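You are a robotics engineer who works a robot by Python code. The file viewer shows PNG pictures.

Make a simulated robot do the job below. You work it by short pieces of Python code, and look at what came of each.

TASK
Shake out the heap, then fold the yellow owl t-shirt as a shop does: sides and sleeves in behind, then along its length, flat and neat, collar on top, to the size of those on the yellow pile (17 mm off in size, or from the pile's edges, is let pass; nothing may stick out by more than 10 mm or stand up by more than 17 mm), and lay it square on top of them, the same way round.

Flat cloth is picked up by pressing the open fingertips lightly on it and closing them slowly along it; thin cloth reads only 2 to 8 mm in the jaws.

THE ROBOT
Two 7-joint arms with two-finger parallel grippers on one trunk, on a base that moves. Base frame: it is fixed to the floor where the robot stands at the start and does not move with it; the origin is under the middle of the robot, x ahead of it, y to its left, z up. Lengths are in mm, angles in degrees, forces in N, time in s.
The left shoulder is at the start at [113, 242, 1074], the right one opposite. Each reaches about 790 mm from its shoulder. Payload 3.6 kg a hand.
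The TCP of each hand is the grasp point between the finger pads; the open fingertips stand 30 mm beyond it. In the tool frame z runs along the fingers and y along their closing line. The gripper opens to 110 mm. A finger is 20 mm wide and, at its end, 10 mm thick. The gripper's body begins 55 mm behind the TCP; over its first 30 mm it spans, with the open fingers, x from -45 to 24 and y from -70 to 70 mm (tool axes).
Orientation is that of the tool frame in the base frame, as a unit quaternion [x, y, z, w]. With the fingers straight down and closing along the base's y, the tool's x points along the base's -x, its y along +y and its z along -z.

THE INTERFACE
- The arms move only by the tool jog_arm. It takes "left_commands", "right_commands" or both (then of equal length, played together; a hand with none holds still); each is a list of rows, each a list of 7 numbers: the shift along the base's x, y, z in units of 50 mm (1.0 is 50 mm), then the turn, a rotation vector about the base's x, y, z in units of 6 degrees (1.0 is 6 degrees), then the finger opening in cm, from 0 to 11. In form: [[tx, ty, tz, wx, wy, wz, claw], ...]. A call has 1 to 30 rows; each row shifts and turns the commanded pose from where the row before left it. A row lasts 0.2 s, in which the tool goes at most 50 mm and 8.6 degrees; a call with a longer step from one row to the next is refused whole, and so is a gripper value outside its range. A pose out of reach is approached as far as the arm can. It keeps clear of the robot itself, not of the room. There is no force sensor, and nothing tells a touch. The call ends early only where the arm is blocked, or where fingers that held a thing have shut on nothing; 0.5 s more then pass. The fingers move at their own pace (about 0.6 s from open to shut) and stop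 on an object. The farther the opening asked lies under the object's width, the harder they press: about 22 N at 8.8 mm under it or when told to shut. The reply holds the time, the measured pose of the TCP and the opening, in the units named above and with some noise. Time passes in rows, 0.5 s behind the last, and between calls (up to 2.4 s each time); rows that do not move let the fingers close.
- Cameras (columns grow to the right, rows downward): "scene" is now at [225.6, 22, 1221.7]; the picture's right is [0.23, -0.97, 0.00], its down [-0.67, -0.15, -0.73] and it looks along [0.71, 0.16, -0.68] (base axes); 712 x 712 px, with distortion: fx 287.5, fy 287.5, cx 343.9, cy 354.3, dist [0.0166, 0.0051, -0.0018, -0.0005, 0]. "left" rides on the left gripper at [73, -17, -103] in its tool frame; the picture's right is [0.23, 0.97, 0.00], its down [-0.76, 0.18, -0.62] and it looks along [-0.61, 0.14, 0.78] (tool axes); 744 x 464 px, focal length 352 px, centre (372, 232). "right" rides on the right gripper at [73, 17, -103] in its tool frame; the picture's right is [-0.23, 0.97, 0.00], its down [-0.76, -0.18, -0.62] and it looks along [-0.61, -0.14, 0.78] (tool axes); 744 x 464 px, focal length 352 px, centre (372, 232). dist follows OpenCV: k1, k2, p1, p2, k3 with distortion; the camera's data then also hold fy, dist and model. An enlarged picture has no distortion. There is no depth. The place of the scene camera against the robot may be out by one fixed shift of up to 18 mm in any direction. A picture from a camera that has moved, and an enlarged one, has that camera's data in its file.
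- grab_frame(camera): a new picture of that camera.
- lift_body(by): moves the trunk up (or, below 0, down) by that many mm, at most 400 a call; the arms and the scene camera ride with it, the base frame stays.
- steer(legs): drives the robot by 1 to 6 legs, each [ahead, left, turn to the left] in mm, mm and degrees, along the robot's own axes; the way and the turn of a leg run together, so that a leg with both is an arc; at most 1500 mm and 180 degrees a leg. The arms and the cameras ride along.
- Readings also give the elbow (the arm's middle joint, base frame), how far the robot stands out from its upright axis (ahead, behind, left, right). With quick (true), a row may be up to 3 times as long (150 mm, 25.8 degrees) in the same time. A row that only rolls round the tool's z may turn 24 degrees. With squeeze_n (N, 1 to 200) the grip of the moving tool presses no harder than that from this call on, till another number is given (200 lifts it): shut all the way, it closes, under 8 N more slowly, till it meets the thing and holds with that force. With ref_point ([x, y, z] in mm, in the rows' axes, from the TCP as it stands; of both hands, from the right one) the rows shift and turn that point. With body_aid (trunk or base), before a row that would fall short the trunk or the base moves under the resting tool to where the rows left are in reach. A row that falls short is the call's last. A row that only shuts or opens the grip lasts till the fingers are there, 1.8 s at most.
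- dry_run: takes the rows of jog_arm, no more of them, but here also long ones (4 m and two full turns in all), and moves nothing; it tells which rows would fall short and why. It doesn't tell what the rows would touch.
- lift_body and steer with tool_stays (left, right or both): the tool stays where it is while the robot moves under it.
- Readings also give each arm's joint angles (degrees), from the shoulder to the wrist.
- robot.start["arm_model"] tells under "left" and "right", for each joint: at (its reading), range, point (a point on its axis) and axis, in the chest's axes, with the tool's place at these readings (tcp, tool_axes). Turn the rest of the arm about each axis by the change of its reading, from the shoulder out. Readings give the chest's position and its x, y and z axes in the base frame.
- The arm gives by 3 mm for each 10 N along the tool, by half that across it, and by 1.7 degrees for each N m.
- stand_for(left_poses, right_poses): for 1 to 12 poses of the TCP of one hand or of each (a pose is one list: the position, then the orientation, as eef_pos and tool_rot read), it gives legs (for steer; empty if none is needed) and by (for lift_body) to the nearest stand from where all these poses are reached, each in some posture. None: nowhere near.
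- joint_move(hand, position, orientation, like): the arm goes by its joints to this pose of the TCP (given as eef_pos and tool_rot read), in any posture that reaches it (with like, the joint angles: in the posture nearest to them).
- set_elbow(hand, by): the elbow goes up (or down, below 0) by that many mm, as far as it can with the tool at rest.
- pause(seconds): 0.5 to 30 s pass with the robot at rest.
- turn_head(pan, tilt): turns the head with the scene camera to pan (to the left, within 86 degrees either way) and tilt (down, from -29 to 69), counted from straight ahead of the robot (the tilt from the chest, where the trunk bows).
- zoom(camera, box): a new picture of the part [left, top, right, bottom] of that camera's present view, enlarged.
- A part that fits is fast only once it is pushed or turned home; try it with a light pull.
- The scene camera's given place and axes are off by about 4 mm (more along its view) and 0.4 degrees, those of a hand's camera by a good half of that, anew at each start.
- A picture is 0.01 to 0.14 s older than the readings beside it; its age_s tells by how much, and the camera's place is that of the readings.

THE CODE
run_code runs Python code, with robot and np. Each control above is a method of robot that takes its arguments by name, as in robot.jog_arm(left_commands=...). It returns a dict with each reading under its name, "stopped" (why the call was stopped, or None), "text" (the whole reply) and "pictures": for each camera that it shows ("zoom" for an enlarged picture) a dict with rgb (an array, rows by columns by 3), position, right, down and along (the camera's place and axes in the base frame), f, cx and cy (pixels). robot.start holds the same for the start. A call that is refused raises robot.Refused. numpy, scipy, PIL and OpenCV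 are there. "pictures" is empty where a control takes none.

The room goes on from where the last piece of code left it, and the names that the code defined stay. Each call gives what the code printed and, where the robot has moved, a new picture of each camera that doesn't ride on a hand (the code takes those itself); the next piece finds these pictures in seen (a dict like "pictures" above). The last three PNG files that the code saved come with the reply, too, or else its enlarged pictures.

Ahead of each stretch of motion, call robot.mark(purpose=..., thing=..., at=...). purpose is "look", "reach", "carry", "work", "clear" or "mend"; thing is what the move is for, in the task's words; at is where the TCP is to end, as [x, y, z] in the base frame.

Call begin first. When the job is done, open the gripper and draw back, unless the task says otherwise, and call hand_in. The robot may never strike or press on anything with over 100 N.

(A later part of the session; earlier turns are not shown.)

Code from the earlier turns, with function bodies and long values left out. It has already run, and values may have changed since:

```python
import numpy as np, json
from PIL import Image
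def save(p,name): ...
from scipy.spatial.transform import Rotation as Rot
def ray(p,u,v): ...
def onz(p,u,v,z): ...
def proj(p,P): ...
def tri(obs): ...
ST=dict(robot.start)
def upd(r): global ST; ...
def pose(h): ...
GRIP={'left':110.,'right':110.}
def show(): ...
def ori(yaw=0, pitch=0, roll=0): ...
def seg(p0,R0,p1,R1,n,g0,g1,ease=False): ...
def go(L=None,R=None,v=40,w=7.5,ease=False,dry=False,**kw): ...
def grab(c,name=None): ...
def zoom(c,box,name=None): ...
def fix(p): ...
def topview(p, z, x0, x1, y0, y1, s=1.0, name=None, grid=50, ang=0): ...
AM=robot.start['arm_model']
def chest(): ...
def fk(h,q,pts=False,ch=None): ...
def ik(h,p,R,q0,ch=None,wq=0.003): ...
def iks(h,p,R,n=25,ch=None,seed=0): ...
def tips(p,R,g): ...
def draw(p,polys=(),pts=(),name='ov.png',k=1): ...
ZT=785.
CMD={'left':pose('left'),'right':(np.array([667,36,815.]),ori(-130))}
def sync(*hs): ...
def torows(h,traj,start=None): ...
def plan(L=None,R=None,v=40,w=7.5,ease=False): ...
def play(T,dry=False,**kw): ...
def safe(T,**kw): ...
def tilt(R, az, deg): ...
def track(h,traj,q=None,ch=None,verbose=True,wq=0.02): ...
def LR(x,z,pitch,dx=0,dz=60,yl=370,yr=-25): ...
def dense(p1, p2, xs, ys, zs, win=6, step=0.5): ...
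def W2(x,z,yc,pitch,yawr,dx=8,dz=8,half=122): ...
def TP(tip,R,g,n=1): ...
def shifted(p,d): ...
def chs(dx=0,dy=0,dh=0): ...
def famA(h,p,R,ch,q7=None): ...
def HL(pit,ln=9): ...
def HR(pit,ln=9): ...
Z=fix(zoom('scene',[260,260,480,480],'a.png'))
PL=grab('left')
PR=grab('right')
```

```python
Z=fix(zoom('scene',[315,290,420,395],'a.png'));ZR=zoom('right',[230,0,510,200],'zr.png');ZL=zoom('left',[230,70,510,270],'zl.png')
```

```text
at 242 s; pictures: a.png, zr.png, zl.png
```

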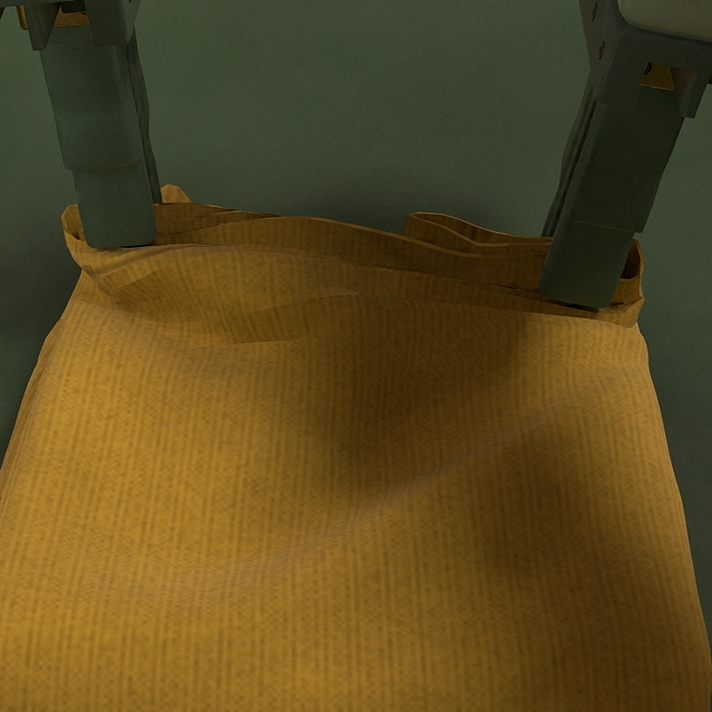

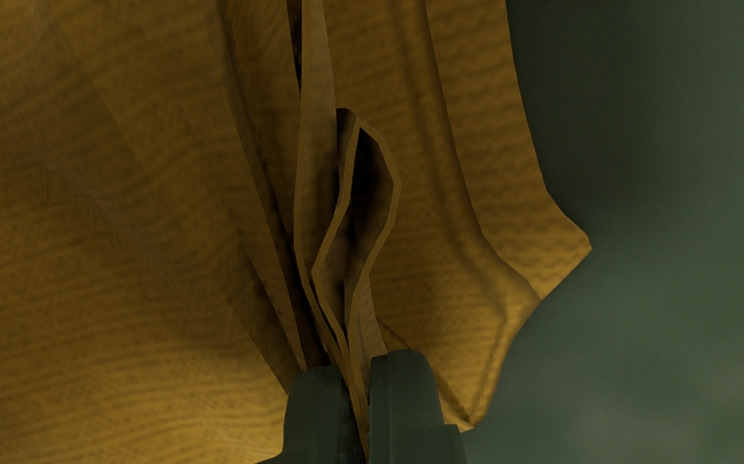

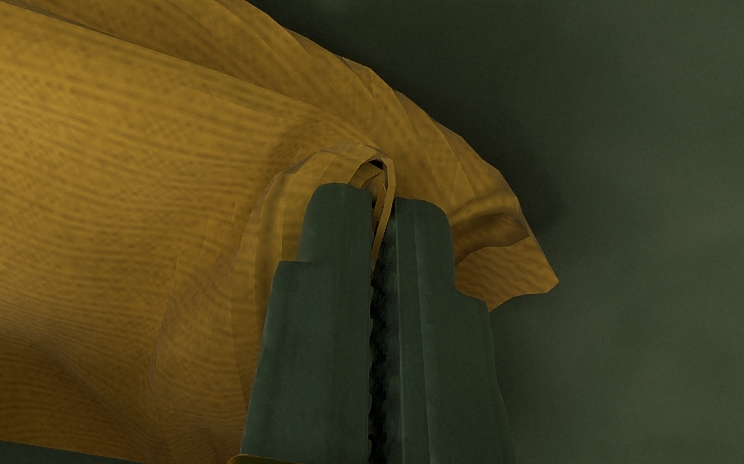

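```python
robot.mark(purpose='clear',thing='hem of the t-shirt',at=[800,230,900])
r=safe(plan(L=[TP([814,214,808],HL(-8),0,2),TP([820,214,808],HL(-8),14,2),TP([838,214,806],HL(-3),14,3),TP([836,216,835],HL(0),20,2),TP([790,235,875],HL(0),30,2)],
            R=[TP([807,75,808],HR(-8),0),TP([813,75,808],HR(-8),14),TP([834,75,806],HR(-3),14),TP([832,73,835],HR(0),20),TP([790,55,875],HR(0),30)],v=30));show()
Z=fix(zoom('scene',[290,280,440,430],'a.png'))
PL=grab('left');PR=grab('right')
Image.fromarray(np.vstack([PL['rgb'],PR['rgb']])).save('hands.png')
topview(Z,ZT+18,580,900,0,300,2.5,'top2.png',grid=25)
```

```text
dry: every row is in reach
left [789.8 239.3 904.1] z [ 0.   -0.15 -0.99] y [1. 0. 0.] w 30.1 elb [579.0, 468.8, 1092.8] q [109.1, 21.5, -93.1, 70.7, -111.0, 99.5, 108.6]
right [790.1  50.1 904.2] z [-0.    0.16 -0.99] y [ 1. -0. -0.] w 30.4 elb [575.9, -174.0, 1112.0] q [113.6, 18.8, -101.3, 68.5, -101.3, 93.8, -70.8]
t 244.7 base [162.3, 148.4, -0.8] chest [258.2, 143.2, 1078.3] head [5.0, 48.0]
at 245 s; pictures: scene, a.png, hands.png, top2.png
```

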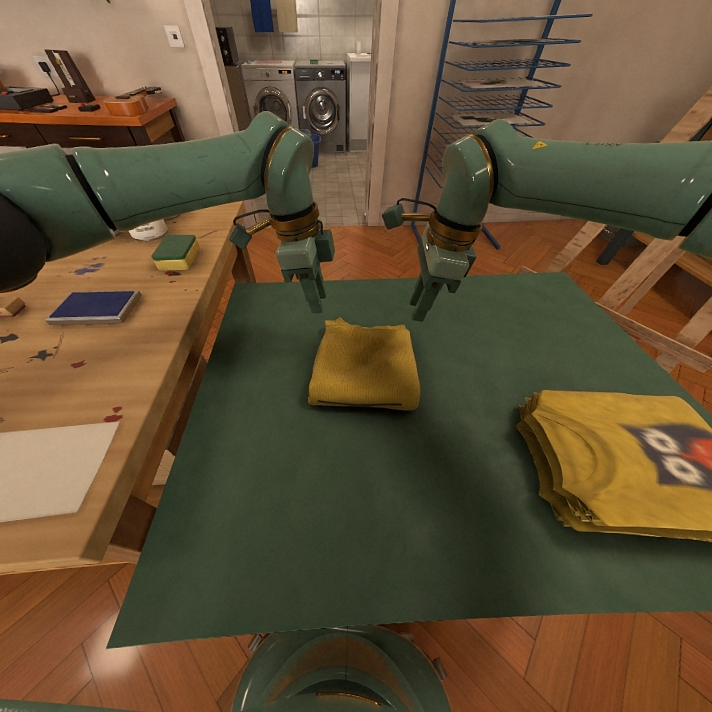

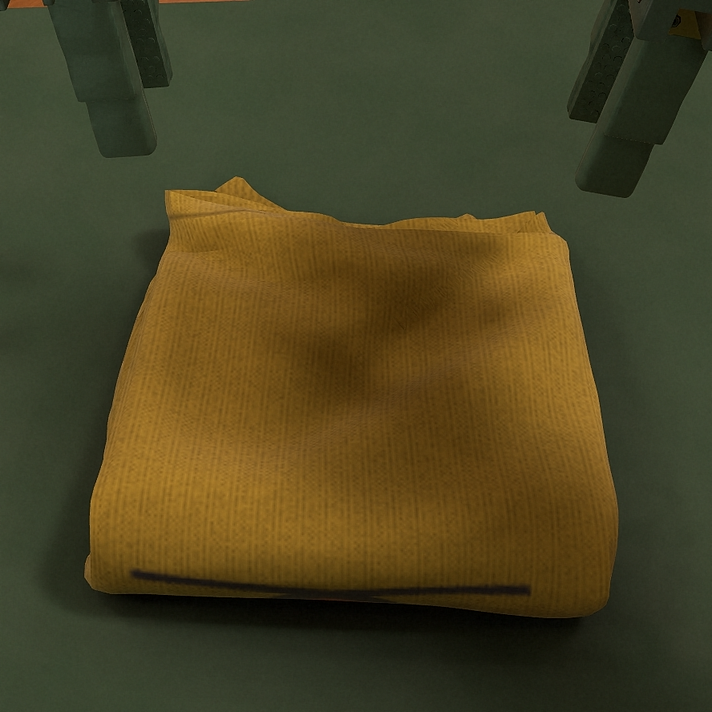

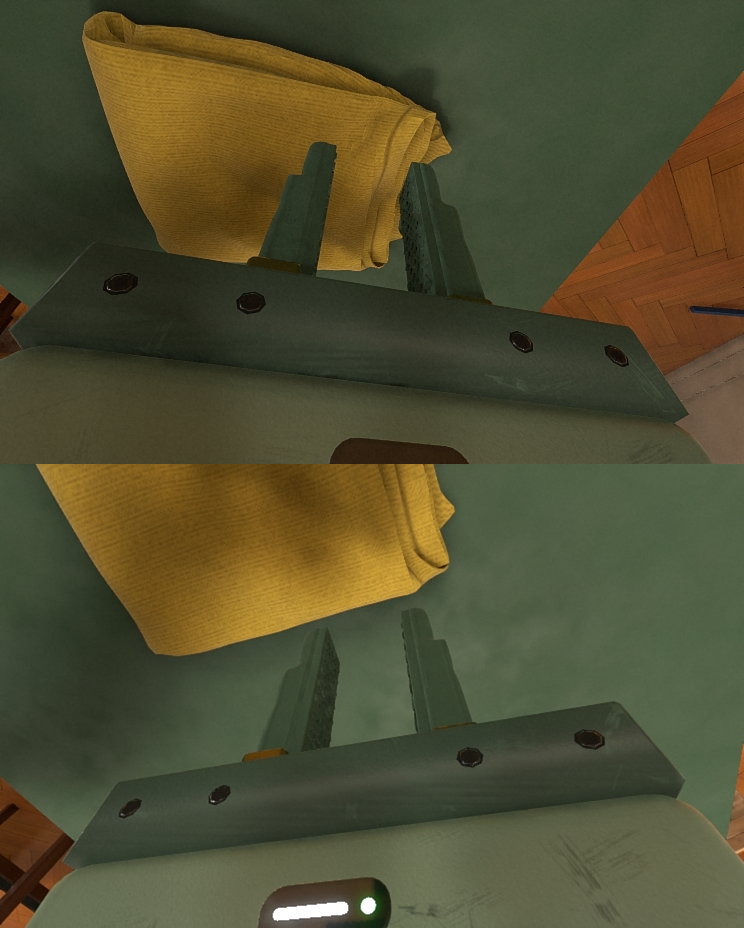

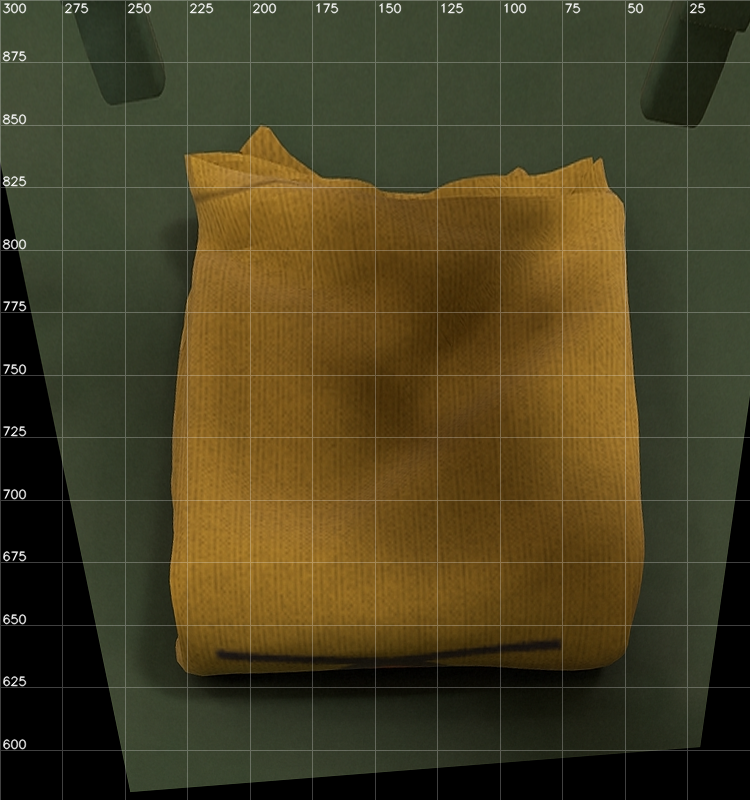

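```python
ZR=zoom('right',[330,0,500,150],'zr.png');ZL=zoom('left',[60,0,480,260],'zl.png');ZL2=zoom('left',[340,70,480,180],'zl2.png')
```

```text
at 245 s; pictures: zr.png, zl.png, zl2.png
```

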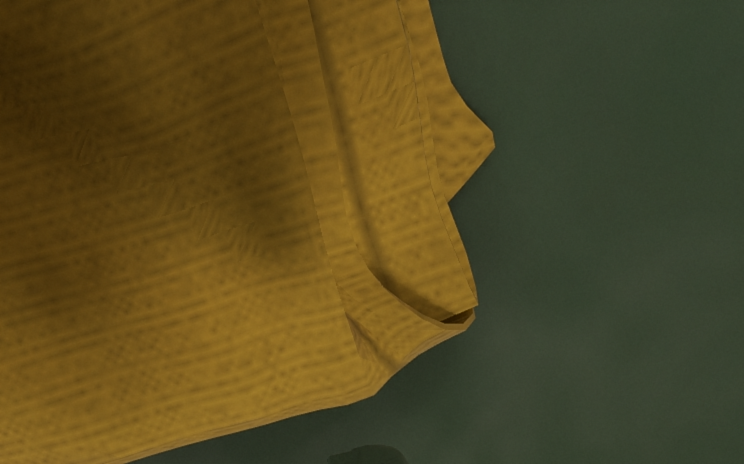

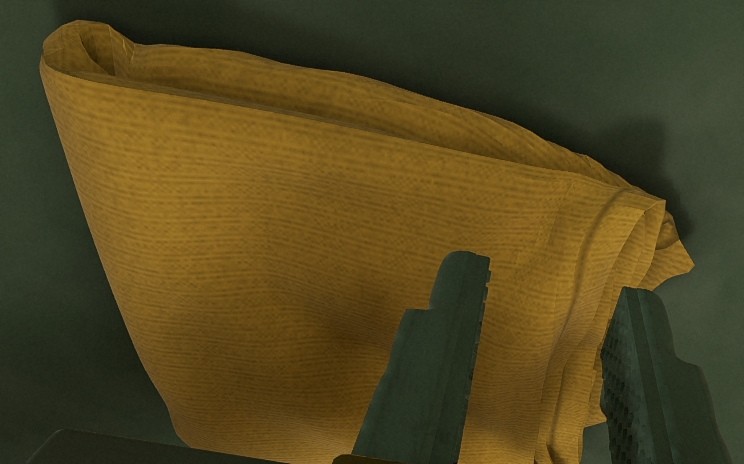

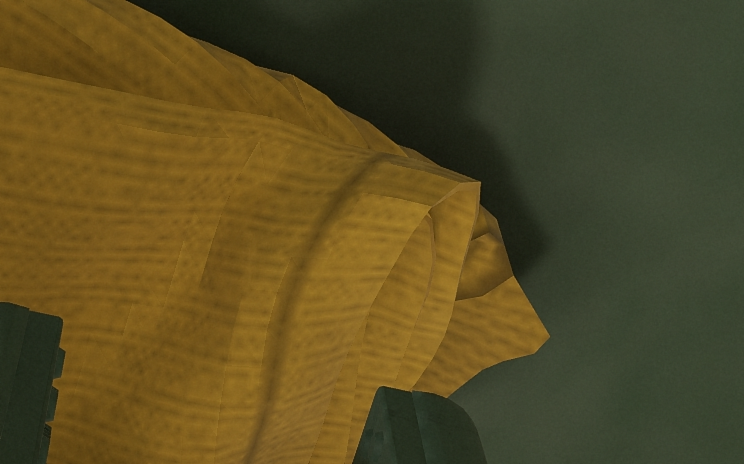

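```python
ZLs=shifted(ZL2,np.array([2,-8,4.]));ZLa=shifted(ZL,np.array([2,-8,4.]))
print('R tip',tri([(ZR,494,140),(Z,466,213)]),'R hem corner',tri([(ZR,478,304),(Z,533,211)]),'R crease corner',tri([(ZR,376,394),(Z,567,240)]))
print('L tip',tri([(ZLs,549,337),(Z,240,177)]),'L hem corner',tri([(ZLs,480,182),(Z,165,190)]),'L stitch',tri([(ZLs,385,155),(Z,168,219)]))
PLs=shifted(PL,np.array([2,-8,4.]))
Zs=fix(zoom('scene',[300,320,430,420]))
ZRb=zoom('right',[100,0,420,200])
D=dense(ZRb,Zs,[660,690,720,750,780,800],[120,100,80,65],np.arange(790,835,1.),win=8)
print(D[:,:,1]);print(D[:,:,0].round(2))
D=dense(ZLa,Zs,[660,690,720,750,780,800],[215,195,175,150],np.arange(790,835,1.),win=8)
print(D[:,:,1]);print(D[:,:,0].round(2))
a=topview(ZLs,803,780,880,160,260,5,grid=10);b=topview(ZR,801,780,880,30,130,5,grid=10)
Image.fromarray(np.hstack([a,b])).save('t2.png')
```

```text
R tip (array([843.5,  90.8, 793.7]), [0.8, 0.8]) R hem corner (array([835.9,  64.2, 803.6]), [0.5, 0.5]) R crease corner (array([814.8,  52.2, 806.9]), [1.1, 1.1])
L tip (array([852.5, 195. , 798. ]), [2.0, 2.0]) L hem corner (array([828.1, 224.9, 810.8]), [0.8, 0.8]) L stitch (array([815.7, 222.5, 805.1]), [1.0, 1.0])
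[[810. 825. 814. 808.]
 [821. 824. 825. 827.]
 [808. 823. 808. 803.]
 [807. 813. 825. 834.]
 [817. 814. 797. 833.]
 [821. 814. 797. 804.]]
[[0.24 0.41 0.22 0.12]
 [0.55 0.51 0.52 0.36]
 [0.32 0.43 0.28 0.27]
 [0.37 0.36 0.38 0.27]
 [0.11 0.42 0.39 0.42]
 [0.07 0.62 0.15 0.15]]
[[813. 811. 814. 813.]
 [793. 791. 812. 792.]
 [817. 812. 829. 797.]
 [814. 792. 816. 795.]
 [809. 794. 795. 826.]
 [800. 821. 826. 806.]]
[[0.37 0.35 0.36 0.22]
 [0.23 0.16 0.17 0.31]
 [0.31 0.5  0.12 0.2 ]
 [0.26 0.39 0.22 0.14]
 [0.27 0.15 0.11 0.1 ]
 [0.33 0.3  0.14 0.14]]
at 245 s; pictures: t2.png
```

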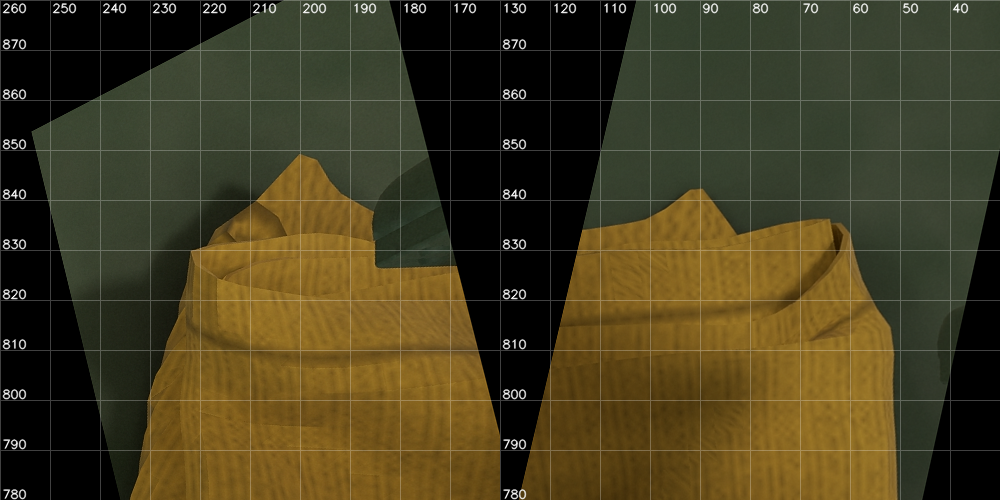

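```python
robot.mark(purpose='work',thing='folded t-shirt: pat it flat',at=[675,82,821])
def pat(x,y,z,R,g,up=838): return [TP([x,y,up],R,g,2),TP([x,y,z+12],R,g,1),TP([x,y,z],R,g,2),TP([x,y,z],R,g,2),TP([x,y,up],R,g,2)]
Lw=pat(672,213,789,HL(0),42)+pat(752,210,791,HL(0),42)
Rw=pat(672,76,792,HR(0),42)+pat(752,78,794,HR(0),42)
Lw+=[TP([760,290,870],HL(0),42,2)]+[None]*10
Rw+=[TP([740,135,845],HR(0,0),42,2)]+pat(745,141,794,HR(0,0),42)[1:]+pat(672,141,790,HR(0,0),42)+[TP([760,50,880],HR(0),42,2)]
T=plan(L=Lw,R=Rw,v=40);print(len(T['left']))
r=safe(T);show()
Z=fix(zoom('scene',[290,280,440,430],'a.png'))
PL=grab('left');PR=grab('right')
Image.fromarray(np.vstack([PL['rgb'],PR['rgb']])).save('hands.png')
topview(Z,ZT+18,580,900,0,300,2.5,'top2.png',grid=25)
```

```text
44
dry: every row is in reach
left [760.2 294.5 899.3] z [ 0.   -0.16 -0.99] y [1. 0. 0.] w 42.2 elb [555.9, 528.9, 1088.1] q [108.3, 33.3, -92.2, 83.9, -112.4, 99.7, 110.0]
right [760.3  45.5 909.6] z [-0.    0.16 -0.99] y [ 1.  0. -0.] w 41.9 elb [566.9, -198.9, 1120.9] q [115.5, 23.5, -101.9, 79.2, -101.0, 92.2, -64.7]
t 254.4 base [162.2, 148.4, -0.8] chest [257.7, 143.3, 1078.4] head [5.0, 48.0]
at 254 s; pictures: scene, a.png, hands.png, top2.png
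```

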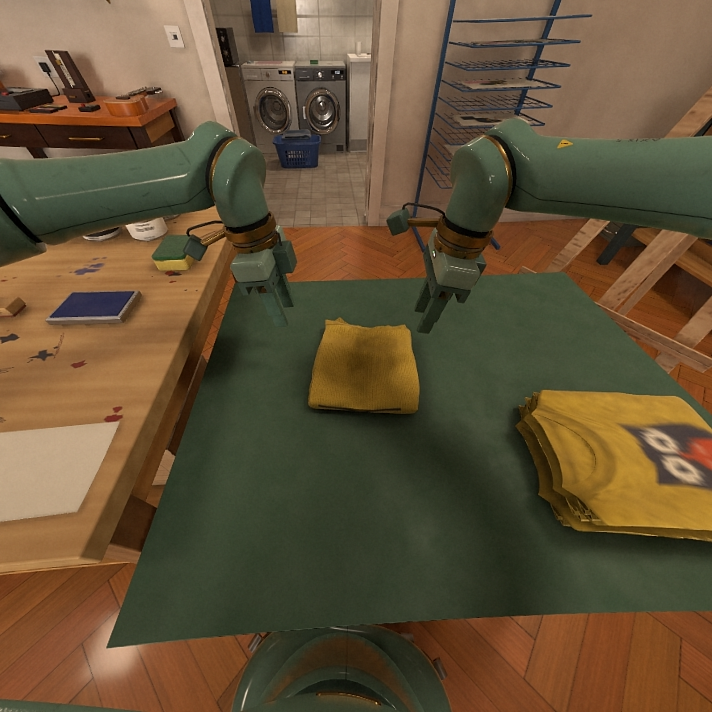

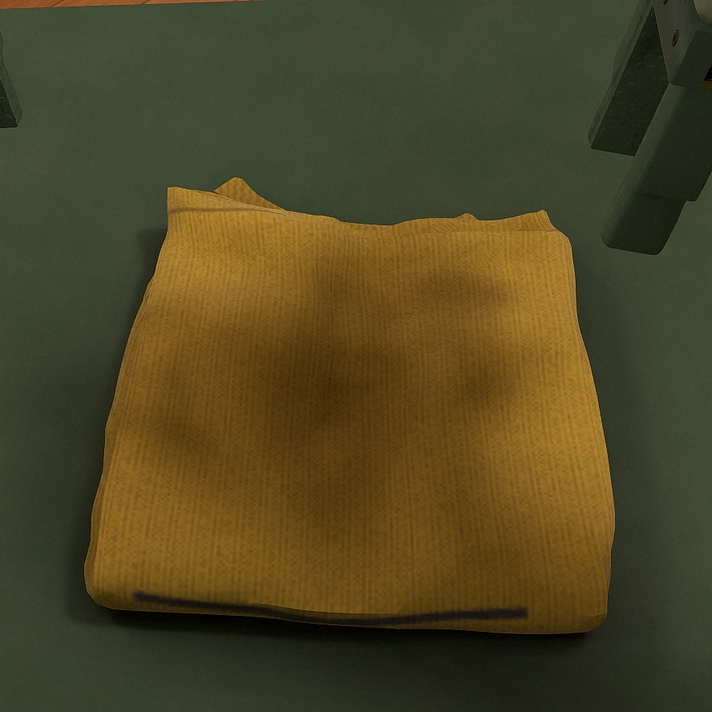

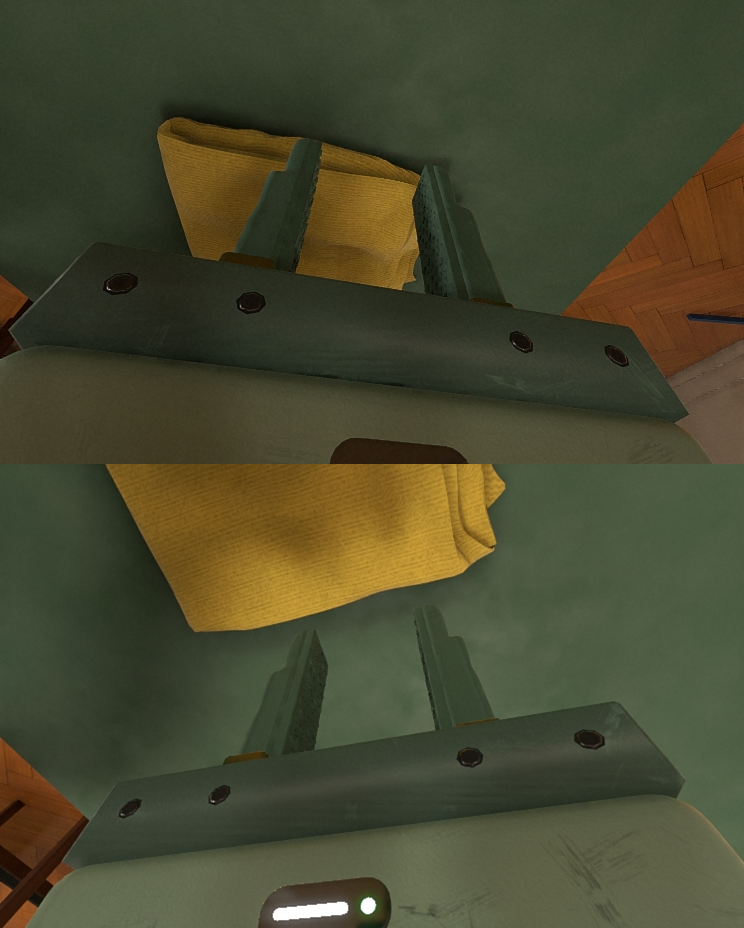

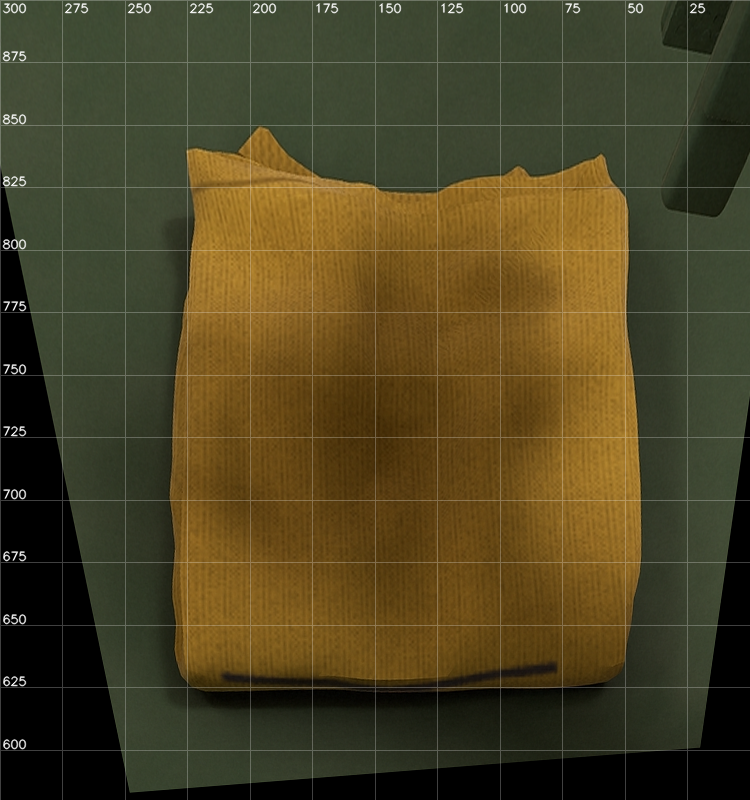

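```python
def turned(R,a): return Rot.from_euler('z',a,degrees=True)*R
def evalstand(bx,by,hd):
    b=ST['robot x, y, heading'];ch=chs(bx-b[0],by-b[1],hd-b[2]);out=[]
    for y,z,pit in((-100,1090,20),(-150,1030,25),(-300,865,35),(-300,865,45)):
        for h,x,H in(('left',643,HL),('right',507,HR)):
            R=turned(H(pit),-90);R=tilt(turned(H(0),-90),90,pit)
            s=famA(h,TP([x,y,z],R,0)[0],R,ch);out.append(s[0] if s else -1)
    return out
for st in((120,-250,0),(120,-330,0),(150,-400,15),(120,-330,10),(170,-450,25),(100,-200,0),(120,-150,-10)):
    print(st,evalstand(*st))
```

```text
(120, -250, 0) [21, 20, 25, 31, -1, 1, -1, 1]
(120, -330, 0) [18, 5, 27, 18, 12, 9, 2, 6]
(150, -400, 15) [22, 10, 29, 22, 2, -1, -1, -1]
(120, -330, 10) [23, 18, 22, 30, -1, -1, -1, -1]
(170, -450, 25) [25, 12, 22, 24, -1, -1, -1, -1]
(100, -200, 0) [18, 29, 14, 27, -1, 4, -1, 4]
(120, -150, -10) [19, 26, 22, 27, -1, 9, -1, 10]
at 254 s; pictures: none, as the robot has not moved
```

```python
def bestA(h,p,R,ch):
    lo,hi=np.array(AM[h]['range']).T;best=None
    for q0 in([110,10,-110,90,-110,80,60],[120,10,-125,110,-110,70,100],[100,20,-95,110,-130,100,0],[125,5,-135,90,-95,60,60]):
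        q,e=ik(h,np.array(p,float),R,q0,ch,0.01)
        if e<1 and q[4]<0 and q[5]>0:
            m=np.minimum(q-lo,hi-q).min()
            if best is None or m>best[0]:best=(round(m),q.round().astype(int).tolist(),fk(h,q,True,ch)[2][3].round().tolist())
    return best
b=ST['robot x, y, heading']
for st in((110,-300,0),(110,-240,-8),(130,-200,-15)):
    ch=chs(st[0]-b[0],st[1]-b[1],st[2]-b[2]);print(st)
    for y,z,pit in((-110,1085,20),(-300,865,25),(-300,865,35)):
        for h,x,H in(('left',643,HL),('right',507,HR)):
            R=tilt(turned(H(0),-90),90,pit);print('  ',h,y,pit,bestA(h,TP([x,y,z],R,0)[0],R,ch))
```

```text
(110, -300, 0)
   left -110 20 (17, [153, 13, -130, 73, -97, 133, -8], [445.0, -12.0, 1289.0])
   right -110 20 (15, [143, -8, -87, 83, -88, 86, 71], [465.0, -472.0, 1262.0])
   left -300 25 (11, [112, -12, -106, 54, -127, 135, 14], [522.0, -151.0, 1103.0])
   right -300 25 (10, [127, 26, -114, 134, -118, 53, 101], [501.0, -658.0, 1173.0])
   left -300 35 (1, [113, -22, -118, 41, -129, 144, 3], [503.0, -200.0, 1098.0])
   right -300 35 (7, [118, 35, -110, 137, -127, 50, 102], [493.0, -702.0, 1125.0])
(110, -240, -8)
   left -110 20 (16, [154, 17, -129, 78, -97, 134, 0], [475.0, 22.0, 1292.0])
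   right -110 20 (17, [150, -6, -93, 87, -74, 77, 64], [415.0, -468.0, 1289.0])
   left -300 25 (14, [112, -9, -106, 53, -127, 137, 18], [544.0, -138.0, 1101.0])
   right -300 25 (13, [110, 33, -97, 131, -120, 70, 77], [447.0, -678.0, 1094.0])
   left -300 35 (3, [112, -20, -118, 38, -129, 146, 4], [518.0, -188.0, 1094.0])
   right -300 35 (11, [104, 40, -95, 133, -120, 60, 76], [423.0, -709.0, 1064.0])
(130, -200, -15)
   left -110 20 (12, [158, 24, -128, 88, -96, 135, 11], [515.0, 55.0, 1296.0])
   right -110 20 (18, [150, -5, -89, 91, -73, 76, 62], [404.0, -466.0, 1291.0])
   left -300 25 (20, [111, -3, -103, 62, -126, 137, 28], [589.0, -119.0, 1100.0])
   right -300 25 (13, [130, 26, -118, 131, -103, 44, 79], [410.0, -646.0, 1186.0])
   left -300 35 (11, [113, -12, -114, 50, -126, 146, 16], [565.0, -165.0, 1103.0])
   right -300 35 (12, [125, 34, -118, 132, -102, 36, 76], [394.0, -680.0, 1155.0])
at 254 s; pictures: none, as the robot has not moved
```

```python
robot.mark(purpose='reach',thing='folded t-shirt, at its fold',at=[624,220,822])
T=plan(L=[TP([628,217,835],HL(18),36)],R=[TP([628,74,835],HR(18),36)],v=40,ease=True)
r=safe(T);show()
PL=grab('left');PR=grab('right')
Image.fromarray(np.vstack([PL['rgb'],PR['rgb']])).save('hands.png')
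a=topview(PL,795,570,700,140,280,4,grid=20);b=topview(PR,797,570,700,0,140,4,grid=20)
Image.fromarray(np.hstack([a,b])).save('t2.png')
```

```text
dry: every row is in reach
left [618.4 221.3 863.4] z [ 0.3  -0.16 -0.94] y [0.95 0.   0.31] w 36.0 elb [550.0, 540.2, 1064.0] q [103.7, 35.5, -95.0, 128.7, -141.5, 93.8, 157.1]
right [619.1  69.5 862.9] z [ 0.31  0.16 -0.94] y [ 0.95 -0.    0.31] w 37.8 elb [550.8, -244.2, 1102.9] q [112.7, 32.3, -104.4, 127.5, -135.1, 83.9, -16.1]
t 256.0 base [162.2, 148.4, -0.8] chest [257.7, 143.1, 1078.4] head [5.0, 48.0]
at 256 s; pictures: scene, hands.png, t2.png
```

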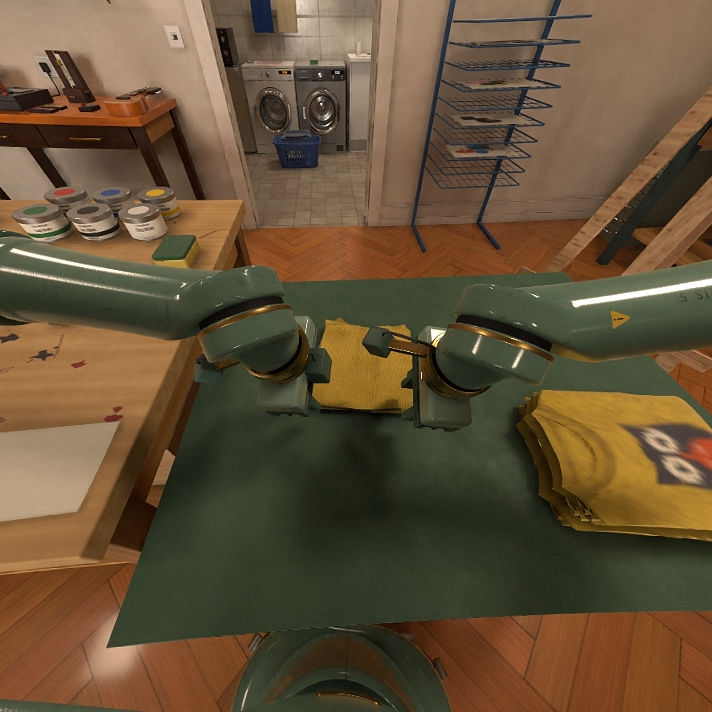

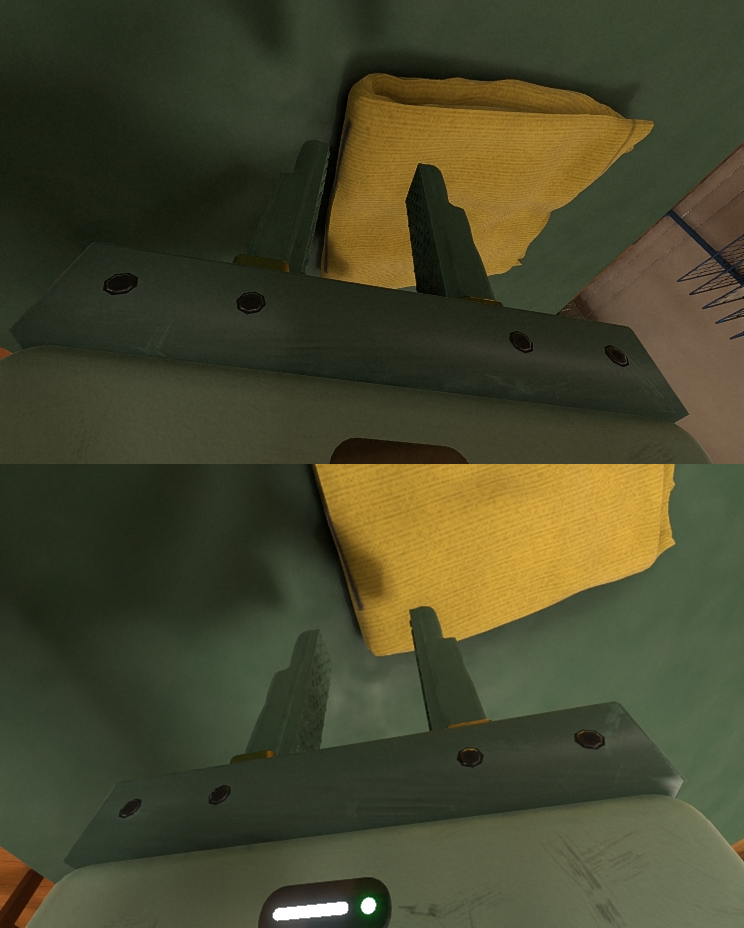

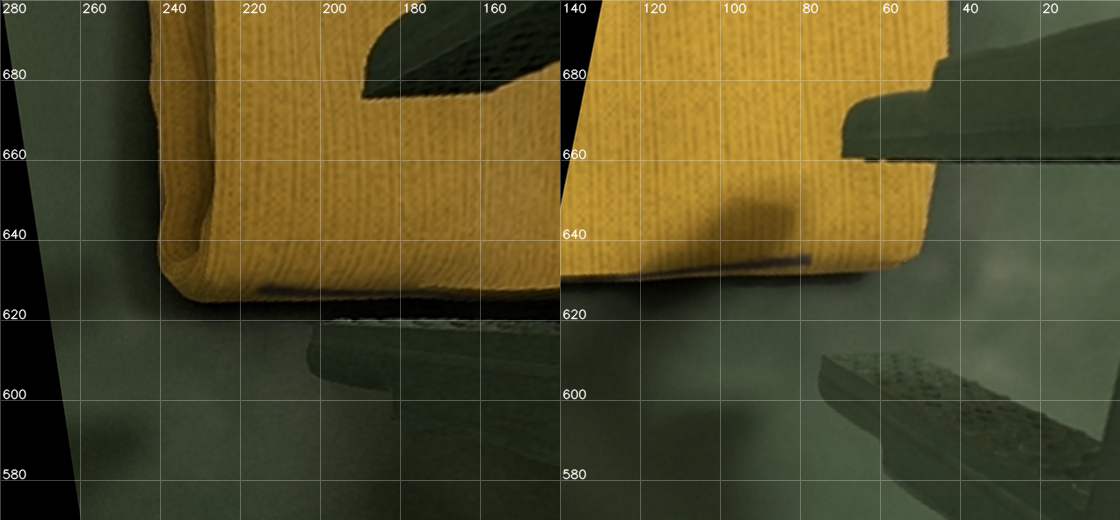

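```python
show()
print(CMD, GRIP)
ps=grab('scene','s.png'); pl=grab('left','l.png'); pr=grab('right','r.png')
```

```text
left [618.4 221.3 863.4] z [ 0.3  -0.16 -0.94] y [0.95 0.   0.31] w 36.0 elb [550.0, 540.2, 1064.0] q [103.7, 35.5, -95.0, 128.7, -141.5, 93.8, 157.1]
right [619.1  69.5 862.9] z [ 0.31  0.16 -0.94] y [ 0.95 -0.    0.31] w 37.8 elb [550.8, -244.2, 1102.9] q [112.7, 32.3, -104.4, 127.5, -135.1, 83.9, -16.1]
t 256.0 base [162.2, 148.4, -0.8] chest [257.7, 143.1, 1078.4] head [5.0, 48.0]
{'left': (array([618.84362553, 221.69303395, 863.18042297]), Rotation.from_matrix(array([[ 4.83409082e-02,  9.51056516e-01,  3.05212482e-01],
                            [ 9.87688341e-01, -1.49186219e-16, -1.56434465e-01],
                            [-1.48778017e-01,  3.09016994e-01, -9.39347432e-01]]))), 'right': (array([618.84362553,  69.30696605, 863.18042297]), Rotation.from_matrix(array([[-4.83409082e-02,  9.51056516e-01,  3.05212482e-01],
                            [ 9.87688341e-01,  1.40078921e-16,  1.56434465e-01],
                            [ 1.48778017e-01,  3.09016994e-01, -9.39347432e-01]])))} {'left': np.float64(36.0), 'right': np.float64(36.0)}
at 256 s; pictures: s.png, l.png, r.png
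```

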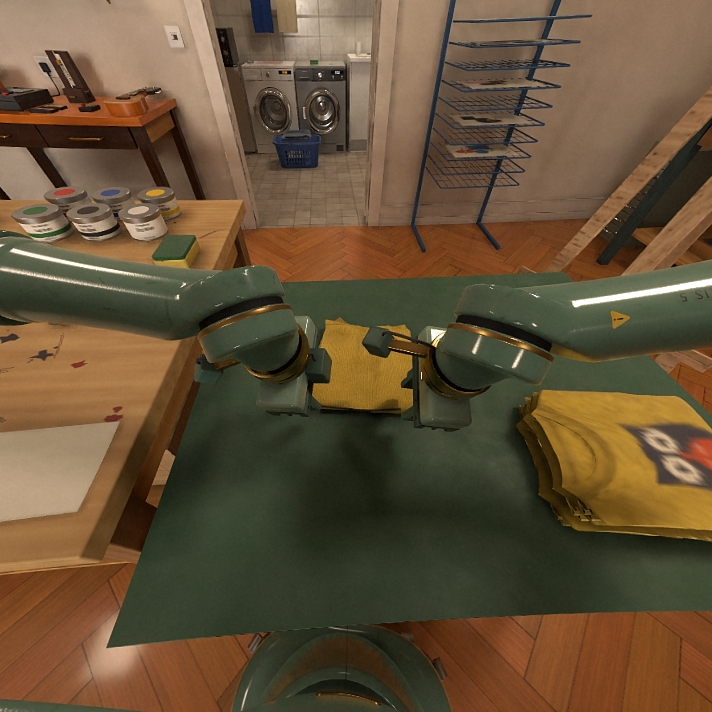

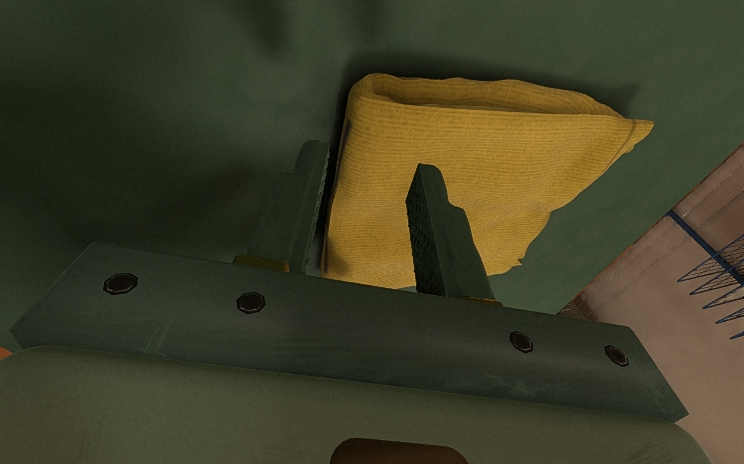

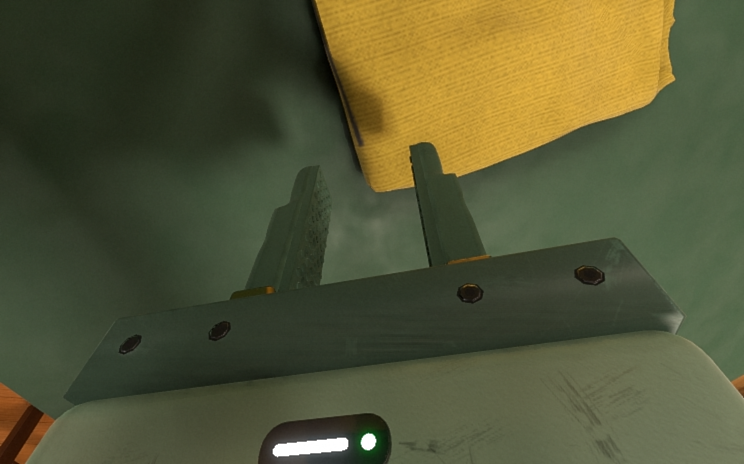

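```python
robot.mark(purpose='reach',thing='fold end of the folded yellow owl t-shirt',at=[642,74,820])
RL,RR=HL(18),HR(18)
T=plan(L=[TP([632,216,806],RL,36,2),TP([634,216,790.5],RL,36,2),TP([634,216,790.5],RL,36,1),TP([646,216,788],RL,12,5),TP([646,216,788],RL,0,2),TP([646,216,788],RL,0,3)],
       R=[TP([638,74,809],RR,36,2),TP([640,74,793.8],RR,36,2),TP([640,74,793.8],RR,36,1),TP([652,74,791],RR,12,5),TP([652,74,791],RR,0,2),TP([652,74,791],RR,0,3)])
safe(T);show()
pl=grab('left','l.png'); pr=grab('right','r.png')
```

```text
dry: every row is in reach
left [636.8 220.1 817. ] z [ 0.31 -0.16 -0.94] y [0.95 0.   0.31] w 8.7 elb [550.0, 535.9, 1034.0] q [97.6, 34.6, -97.6, 123.1, -146.6, 89.0, 156.0]
right [642.7  69.7 820.6] z [ 0.3   0.16 -0.94] y [ 0.95 -0.    0.31] w 8.4 elb [555.0, -238.1, 1075.3] q [107.3, 31.1, -107.0, 120.8, -138.4, 79.2, -17.7]
t 264.5 base [162.2, 148.4, -0.8] chest [257.2, 142.9, 1078.4] head [5.0, 48.0]
at 265 s; pictures: scene, l.png, r.png
```

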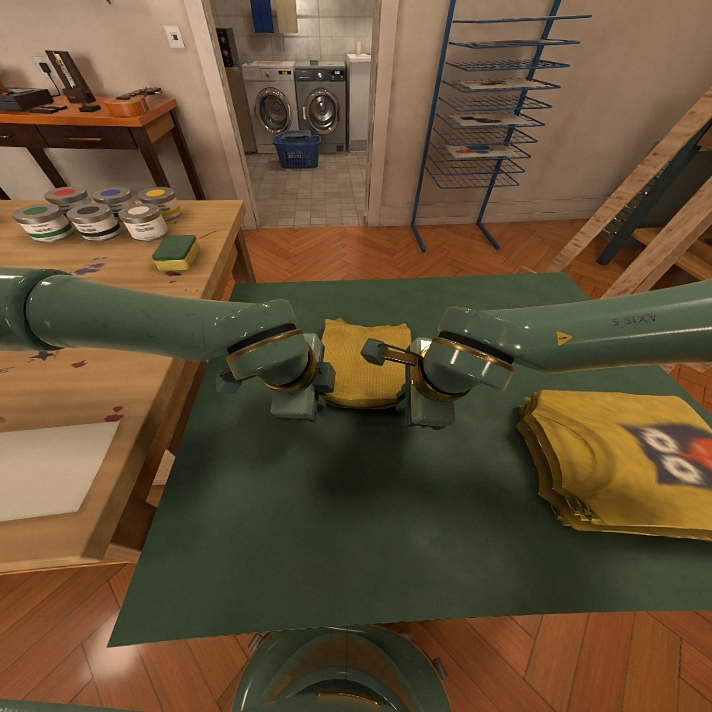

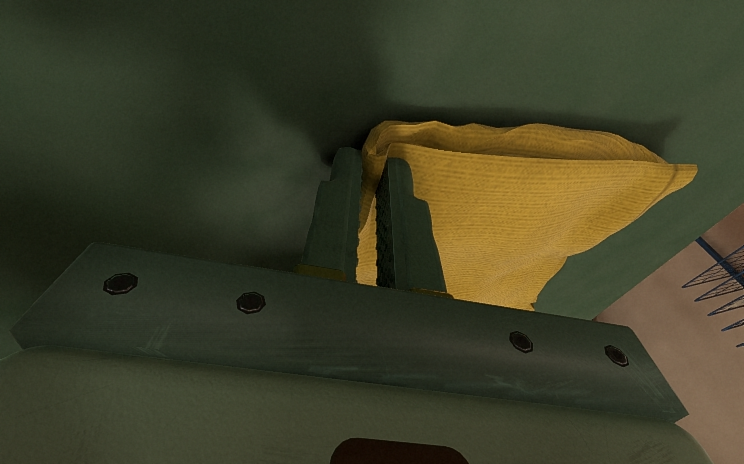

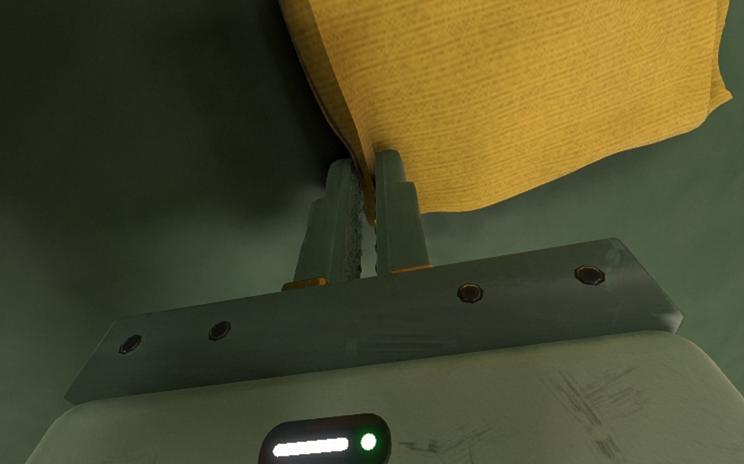

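```python
zl=zoom('left',[290,100,500,260],'zl.png'); zr=zoom('right',[270,90,480,250],'zr.png')
ps=grab('scene'); zs=zoom('scene',[270,290,460,440],'zs.png')
```

```text
at 265 s; pictures: zl.png, zr.png, zs.png
```

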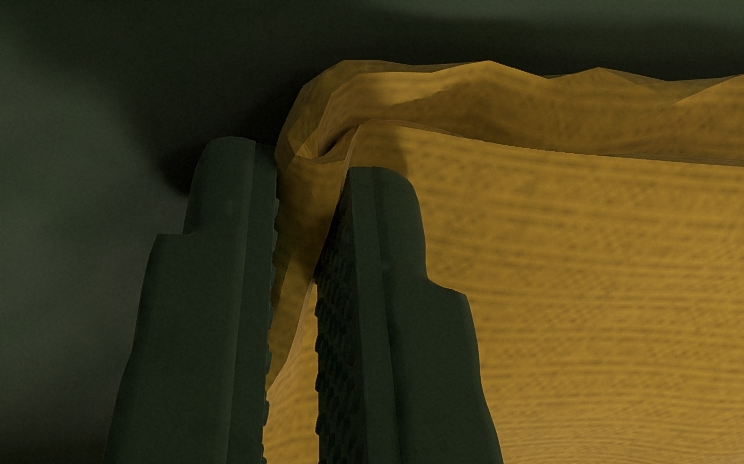

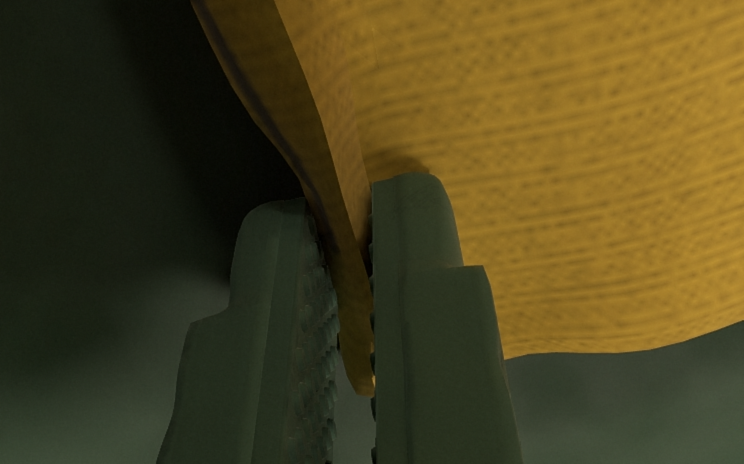

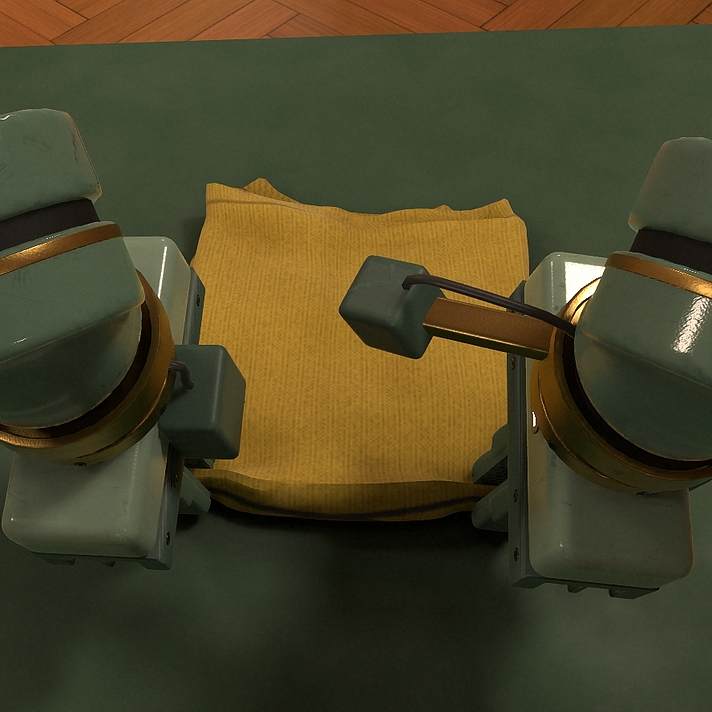

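```python
def rel(p,R,B1,B0=None):
    B0=B0 or ST['robot x, y, heading']
    Rz=Rot.from_euler('z',B0[2]-B1[2],degrees=True)
    return Rz.apply(np.array(p,float)-[B1[0],B1[1],0])+[B0[0],B0[1],0],Rz*R
def OL(pit,a=-90,ln=9): return tilt(turned(HL(0,ln),a),a+180,pit)
def OR(pit,a=-90,ln=9): return tilt(turned(HR(0,ln),a),a+180,pit)
def trial(B1,pith=10,pitf=35):
    L=[TP([680,216,1080],HL(0),0)];Rr=[TP([686,74,1083],HR(0),0)]
    for (y,z,pit) in ((-100,1085,pith),(-140,1020,20),(-230,920,28),(-300,860,pitf)):
        p,R=rel([640,y,z],OL(pit),B1);L.append(TP(p,R,0))
        p,R=rel([506,y,z],OR(pit),B1);Rr.append(TP(p,R,0))
    T=plan(L=L,R=Rr,v=60,w=12)
    print(B1,len(T['left']),L[1][0].round(),Rr[1][0].round());return play(T,dry=True)
print({k:v for k,v in ST.items() if 'stands' in k or 'ahead' in k})
for B1 in ((130,-200,-15),(130,-150,-15),(130,-100,-20),(100,-100,-25)):
    for pf in (35,50):
        trial(B1,10,pf)
```

```text
{'stands out': [510.0, 280.0, 460.0, 440.0]}
(130, -200, -15) 19 [ 638.  367. 1114.] [ 499.  331. 1114.]
dry: every row is in reach
(130, -200, -15) 19 [ 638.  367. 1114.] [ 499.  331. 1114.]
dry: left hand would fall short: row 19 (row 19: joint 2, 6 at its end (1 is at the shoulder); short by 13.0 mm and 3.0 degrees; the last pose is in reach with the trunk moved by -100.0 mm; with body_aid the robot looks for a place from which the rows are in reach)
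(130, -150, -15) 19 [ 650.  318. 1114.] [ 511.  283. 1114.]
dry: left hand would fall short: row 19 (row 19: joint 2 at its end (1 is at the shoulder); short by 15.0 mm and 1.0 degrees; the last pose is in reach with the trunk moved by -50.0 mm; with body_aid the robot looks for a place from which the rows are in reach)
(130, -150, -15) 19 [ 650.  318. 1114.] [ 511.  283. 1114.]
dry: left hand would fall short: row 19 (row 19: joint 2 at its end (1 is at the shoulder); short by 47.0 mm and 10.0 degrees; no clear posture reaches the last pose from here; it does with the base 71.0 mm ahead and -71.0 to the left; it does with the tool turned by [-16.0, -21.0, -14.0] degrees about the base axes; with body_aid the robot looks for a place from which the rows are in reach)
(130, -100, -20) 18 [ 650.  313. 1114.] [ 515.  266. 1114.]
dry: left hand would fall short: row 18 (row 18: joint 2 at its end (1 is at the shoulder); short by 30.0 mm and 2.0 degrees; the last pose is in reach with the trunk moved by -150.0 mm; with body_aid the robot looks for a place from which the rows are in reach)
(130, -100, -20) 18 [ 650.  313. 1114.] [ 515.  266. 1114.]
dry: left hand would fall short: row 17, 18 (row 17: joint 2 at its end (1 is at the shoulder); short by 6.0 mm and 1.0 degrees; no clear posture reaches the last pose from here; it does with the base 0.0 mm ahead and -100.0 to the left and the trunk moved by -150.0; with body_aid the robot looks for a place from which the rows are in reach)
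(100, -100, -25) 18 [ 661.  367. 1114.] [ 530.  308. 1114.]
dry: left hand would fall short: row 18 (row 18: joint 2 at its end (1 is at the shoulder); short by 17.0 mm and 1.0 degrees; the last pose is in reach with the trunk moved by -50.0 mm; with body_aid the robot looks for a place from which the rows are in reach)
(100, -100, -25) 18 [ 661.  367. 1114.] [ 530.  308. 1114.]
dry: left hand would fall short: row 18 (row 18: joint 2, 3, 6 at its end (1 is at the shoulder); short by 48.0 mm and 10.0 degrees; no clear posture reaches the last pose from here; it does with the base 71.0 mm ahead and -71.0 to the left; with body_aid the robot looks for a place from which the rows are in reach)
at 265 s; pictures: scene
```

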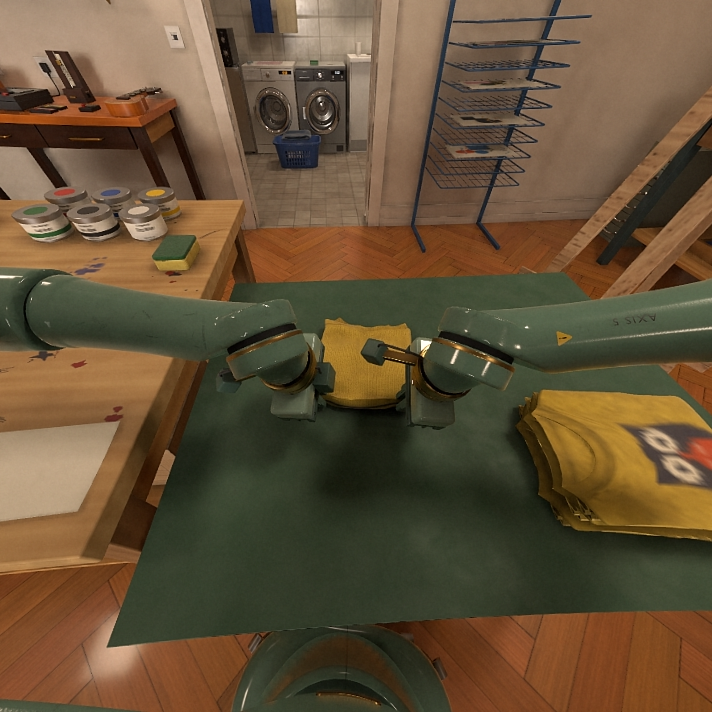

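```python
for B1 in ((130,-240,-15),(140,-260,-10),(130,-230,-10),(130,-230,-22),(110,-260,-18)):
    for pf in (45,55):
        print('pf',pf,end=' ');trial(B1,8,pf)
```

```text
pf 45 (130, -240, -15) 19 [ 628.  406. 1114.] [ 489.  371. 1114.]
dry: every row is in reach
pf 55 (130, -240, -15) 20 [ 628.  406. 1114.] [ 489.  371. 1114.]
dry: every row is in reach
pf 45 (140, -260, -10) 19 [ 635.  383. 1114.] [ 494.  360. 1114.]
dry: every row is in reach
pf 55 (140, -260, -10) 20 [ 635.  383. 1114.] [ 494.  360. 1114.]
dry: left hand would fall short: row 20 (row 20: joint 2, 6 at its end (1 is at the shoulder); short by 6.0 mm and 1.0 degrees; the last pose is in reach with the trunk moved by -50.0 mm; with body_aid the robot looks for a place from which the rows are in reach)
pf 45 (130, -230, -10) 19 [ 650.  355. 1114.] [ 509.  332. 1114.]
dry: left hand would fall short: row 19 (row 19: joint 2 at its end (1 is at the shoulder); short by 4.0 mm and 1.0 degrees; the last pose is in reach with the trunk moved by -100.0 mm; with body_aid the robot looks for a place from which the rows are in reach)
pf 55 (130, -230, -10) 20 [ 650.  355. 1114.] [ 509.  332. 1114.]
dry: left hand would fall short: row 20 (row 20: joint 2, 6 at its end (1 is at the shoulder); short by 26.0 mm and 6.0 degrees; no clear posture reaches the last pose from here; it does with the base 0.0 mm ahead and -100.0 to the left; it does with the tool turned by [-29.0, -8.0, 3.0] degrees about the base axes; with body_aid the robot looks for a place from which the rows are in reach)
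pf 45 (130, -230, -22) 19 [ 597.  452. 1114.] [ 463.  400. 1114.]
dry: right hand would fall short: row 12 (row 12: joint 2 at its end (1 is at the shoulder); short by 29.0 mm and 5.0 degrees; another posture of the arm reaches the last pose; with body_aid the robot looks for a place from which the rows are in reach)
pf 55 (130, -230, -22) 20 [ 597.  452. 1114.] [ 463.  400. 1114.]
dry: right hand would fall short: row 12 (row 12: joint 2 at its end (1 is at the shoulder); short by 29.0 mm and 5.0 degrees; another posture of the arm reaches the last pose; with body_aid the robot looks for a place from which the rows are in reach)
pf 45 (110, -260, -18) 19 [ 627.  455. 1114.] [ 490.  413. 1114.]
dry: right hand would fall short: row 12 (row 12: joint 2 at its end (1 is at the shoulder); short by 46.0 mm and 8.0 degrees; another posture of the arm reaches the last pose; with body_aid the robot looks for a place from which the rows are in reach)
pf 55 (110, -260, -18) 20 [ 627.  455. 1114.] [ 490.  413. 1114.]
dry: right hand would fall short: row 12 (row 12: joint 2 at its end (1 is at the shoulder); short by 46.0 mm and 8.0 degrees; another posture of the arm reaches the last pose; with body_aid the robot looks for a place from which the rows are in reach)
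at 265 s; pictures: scene
```

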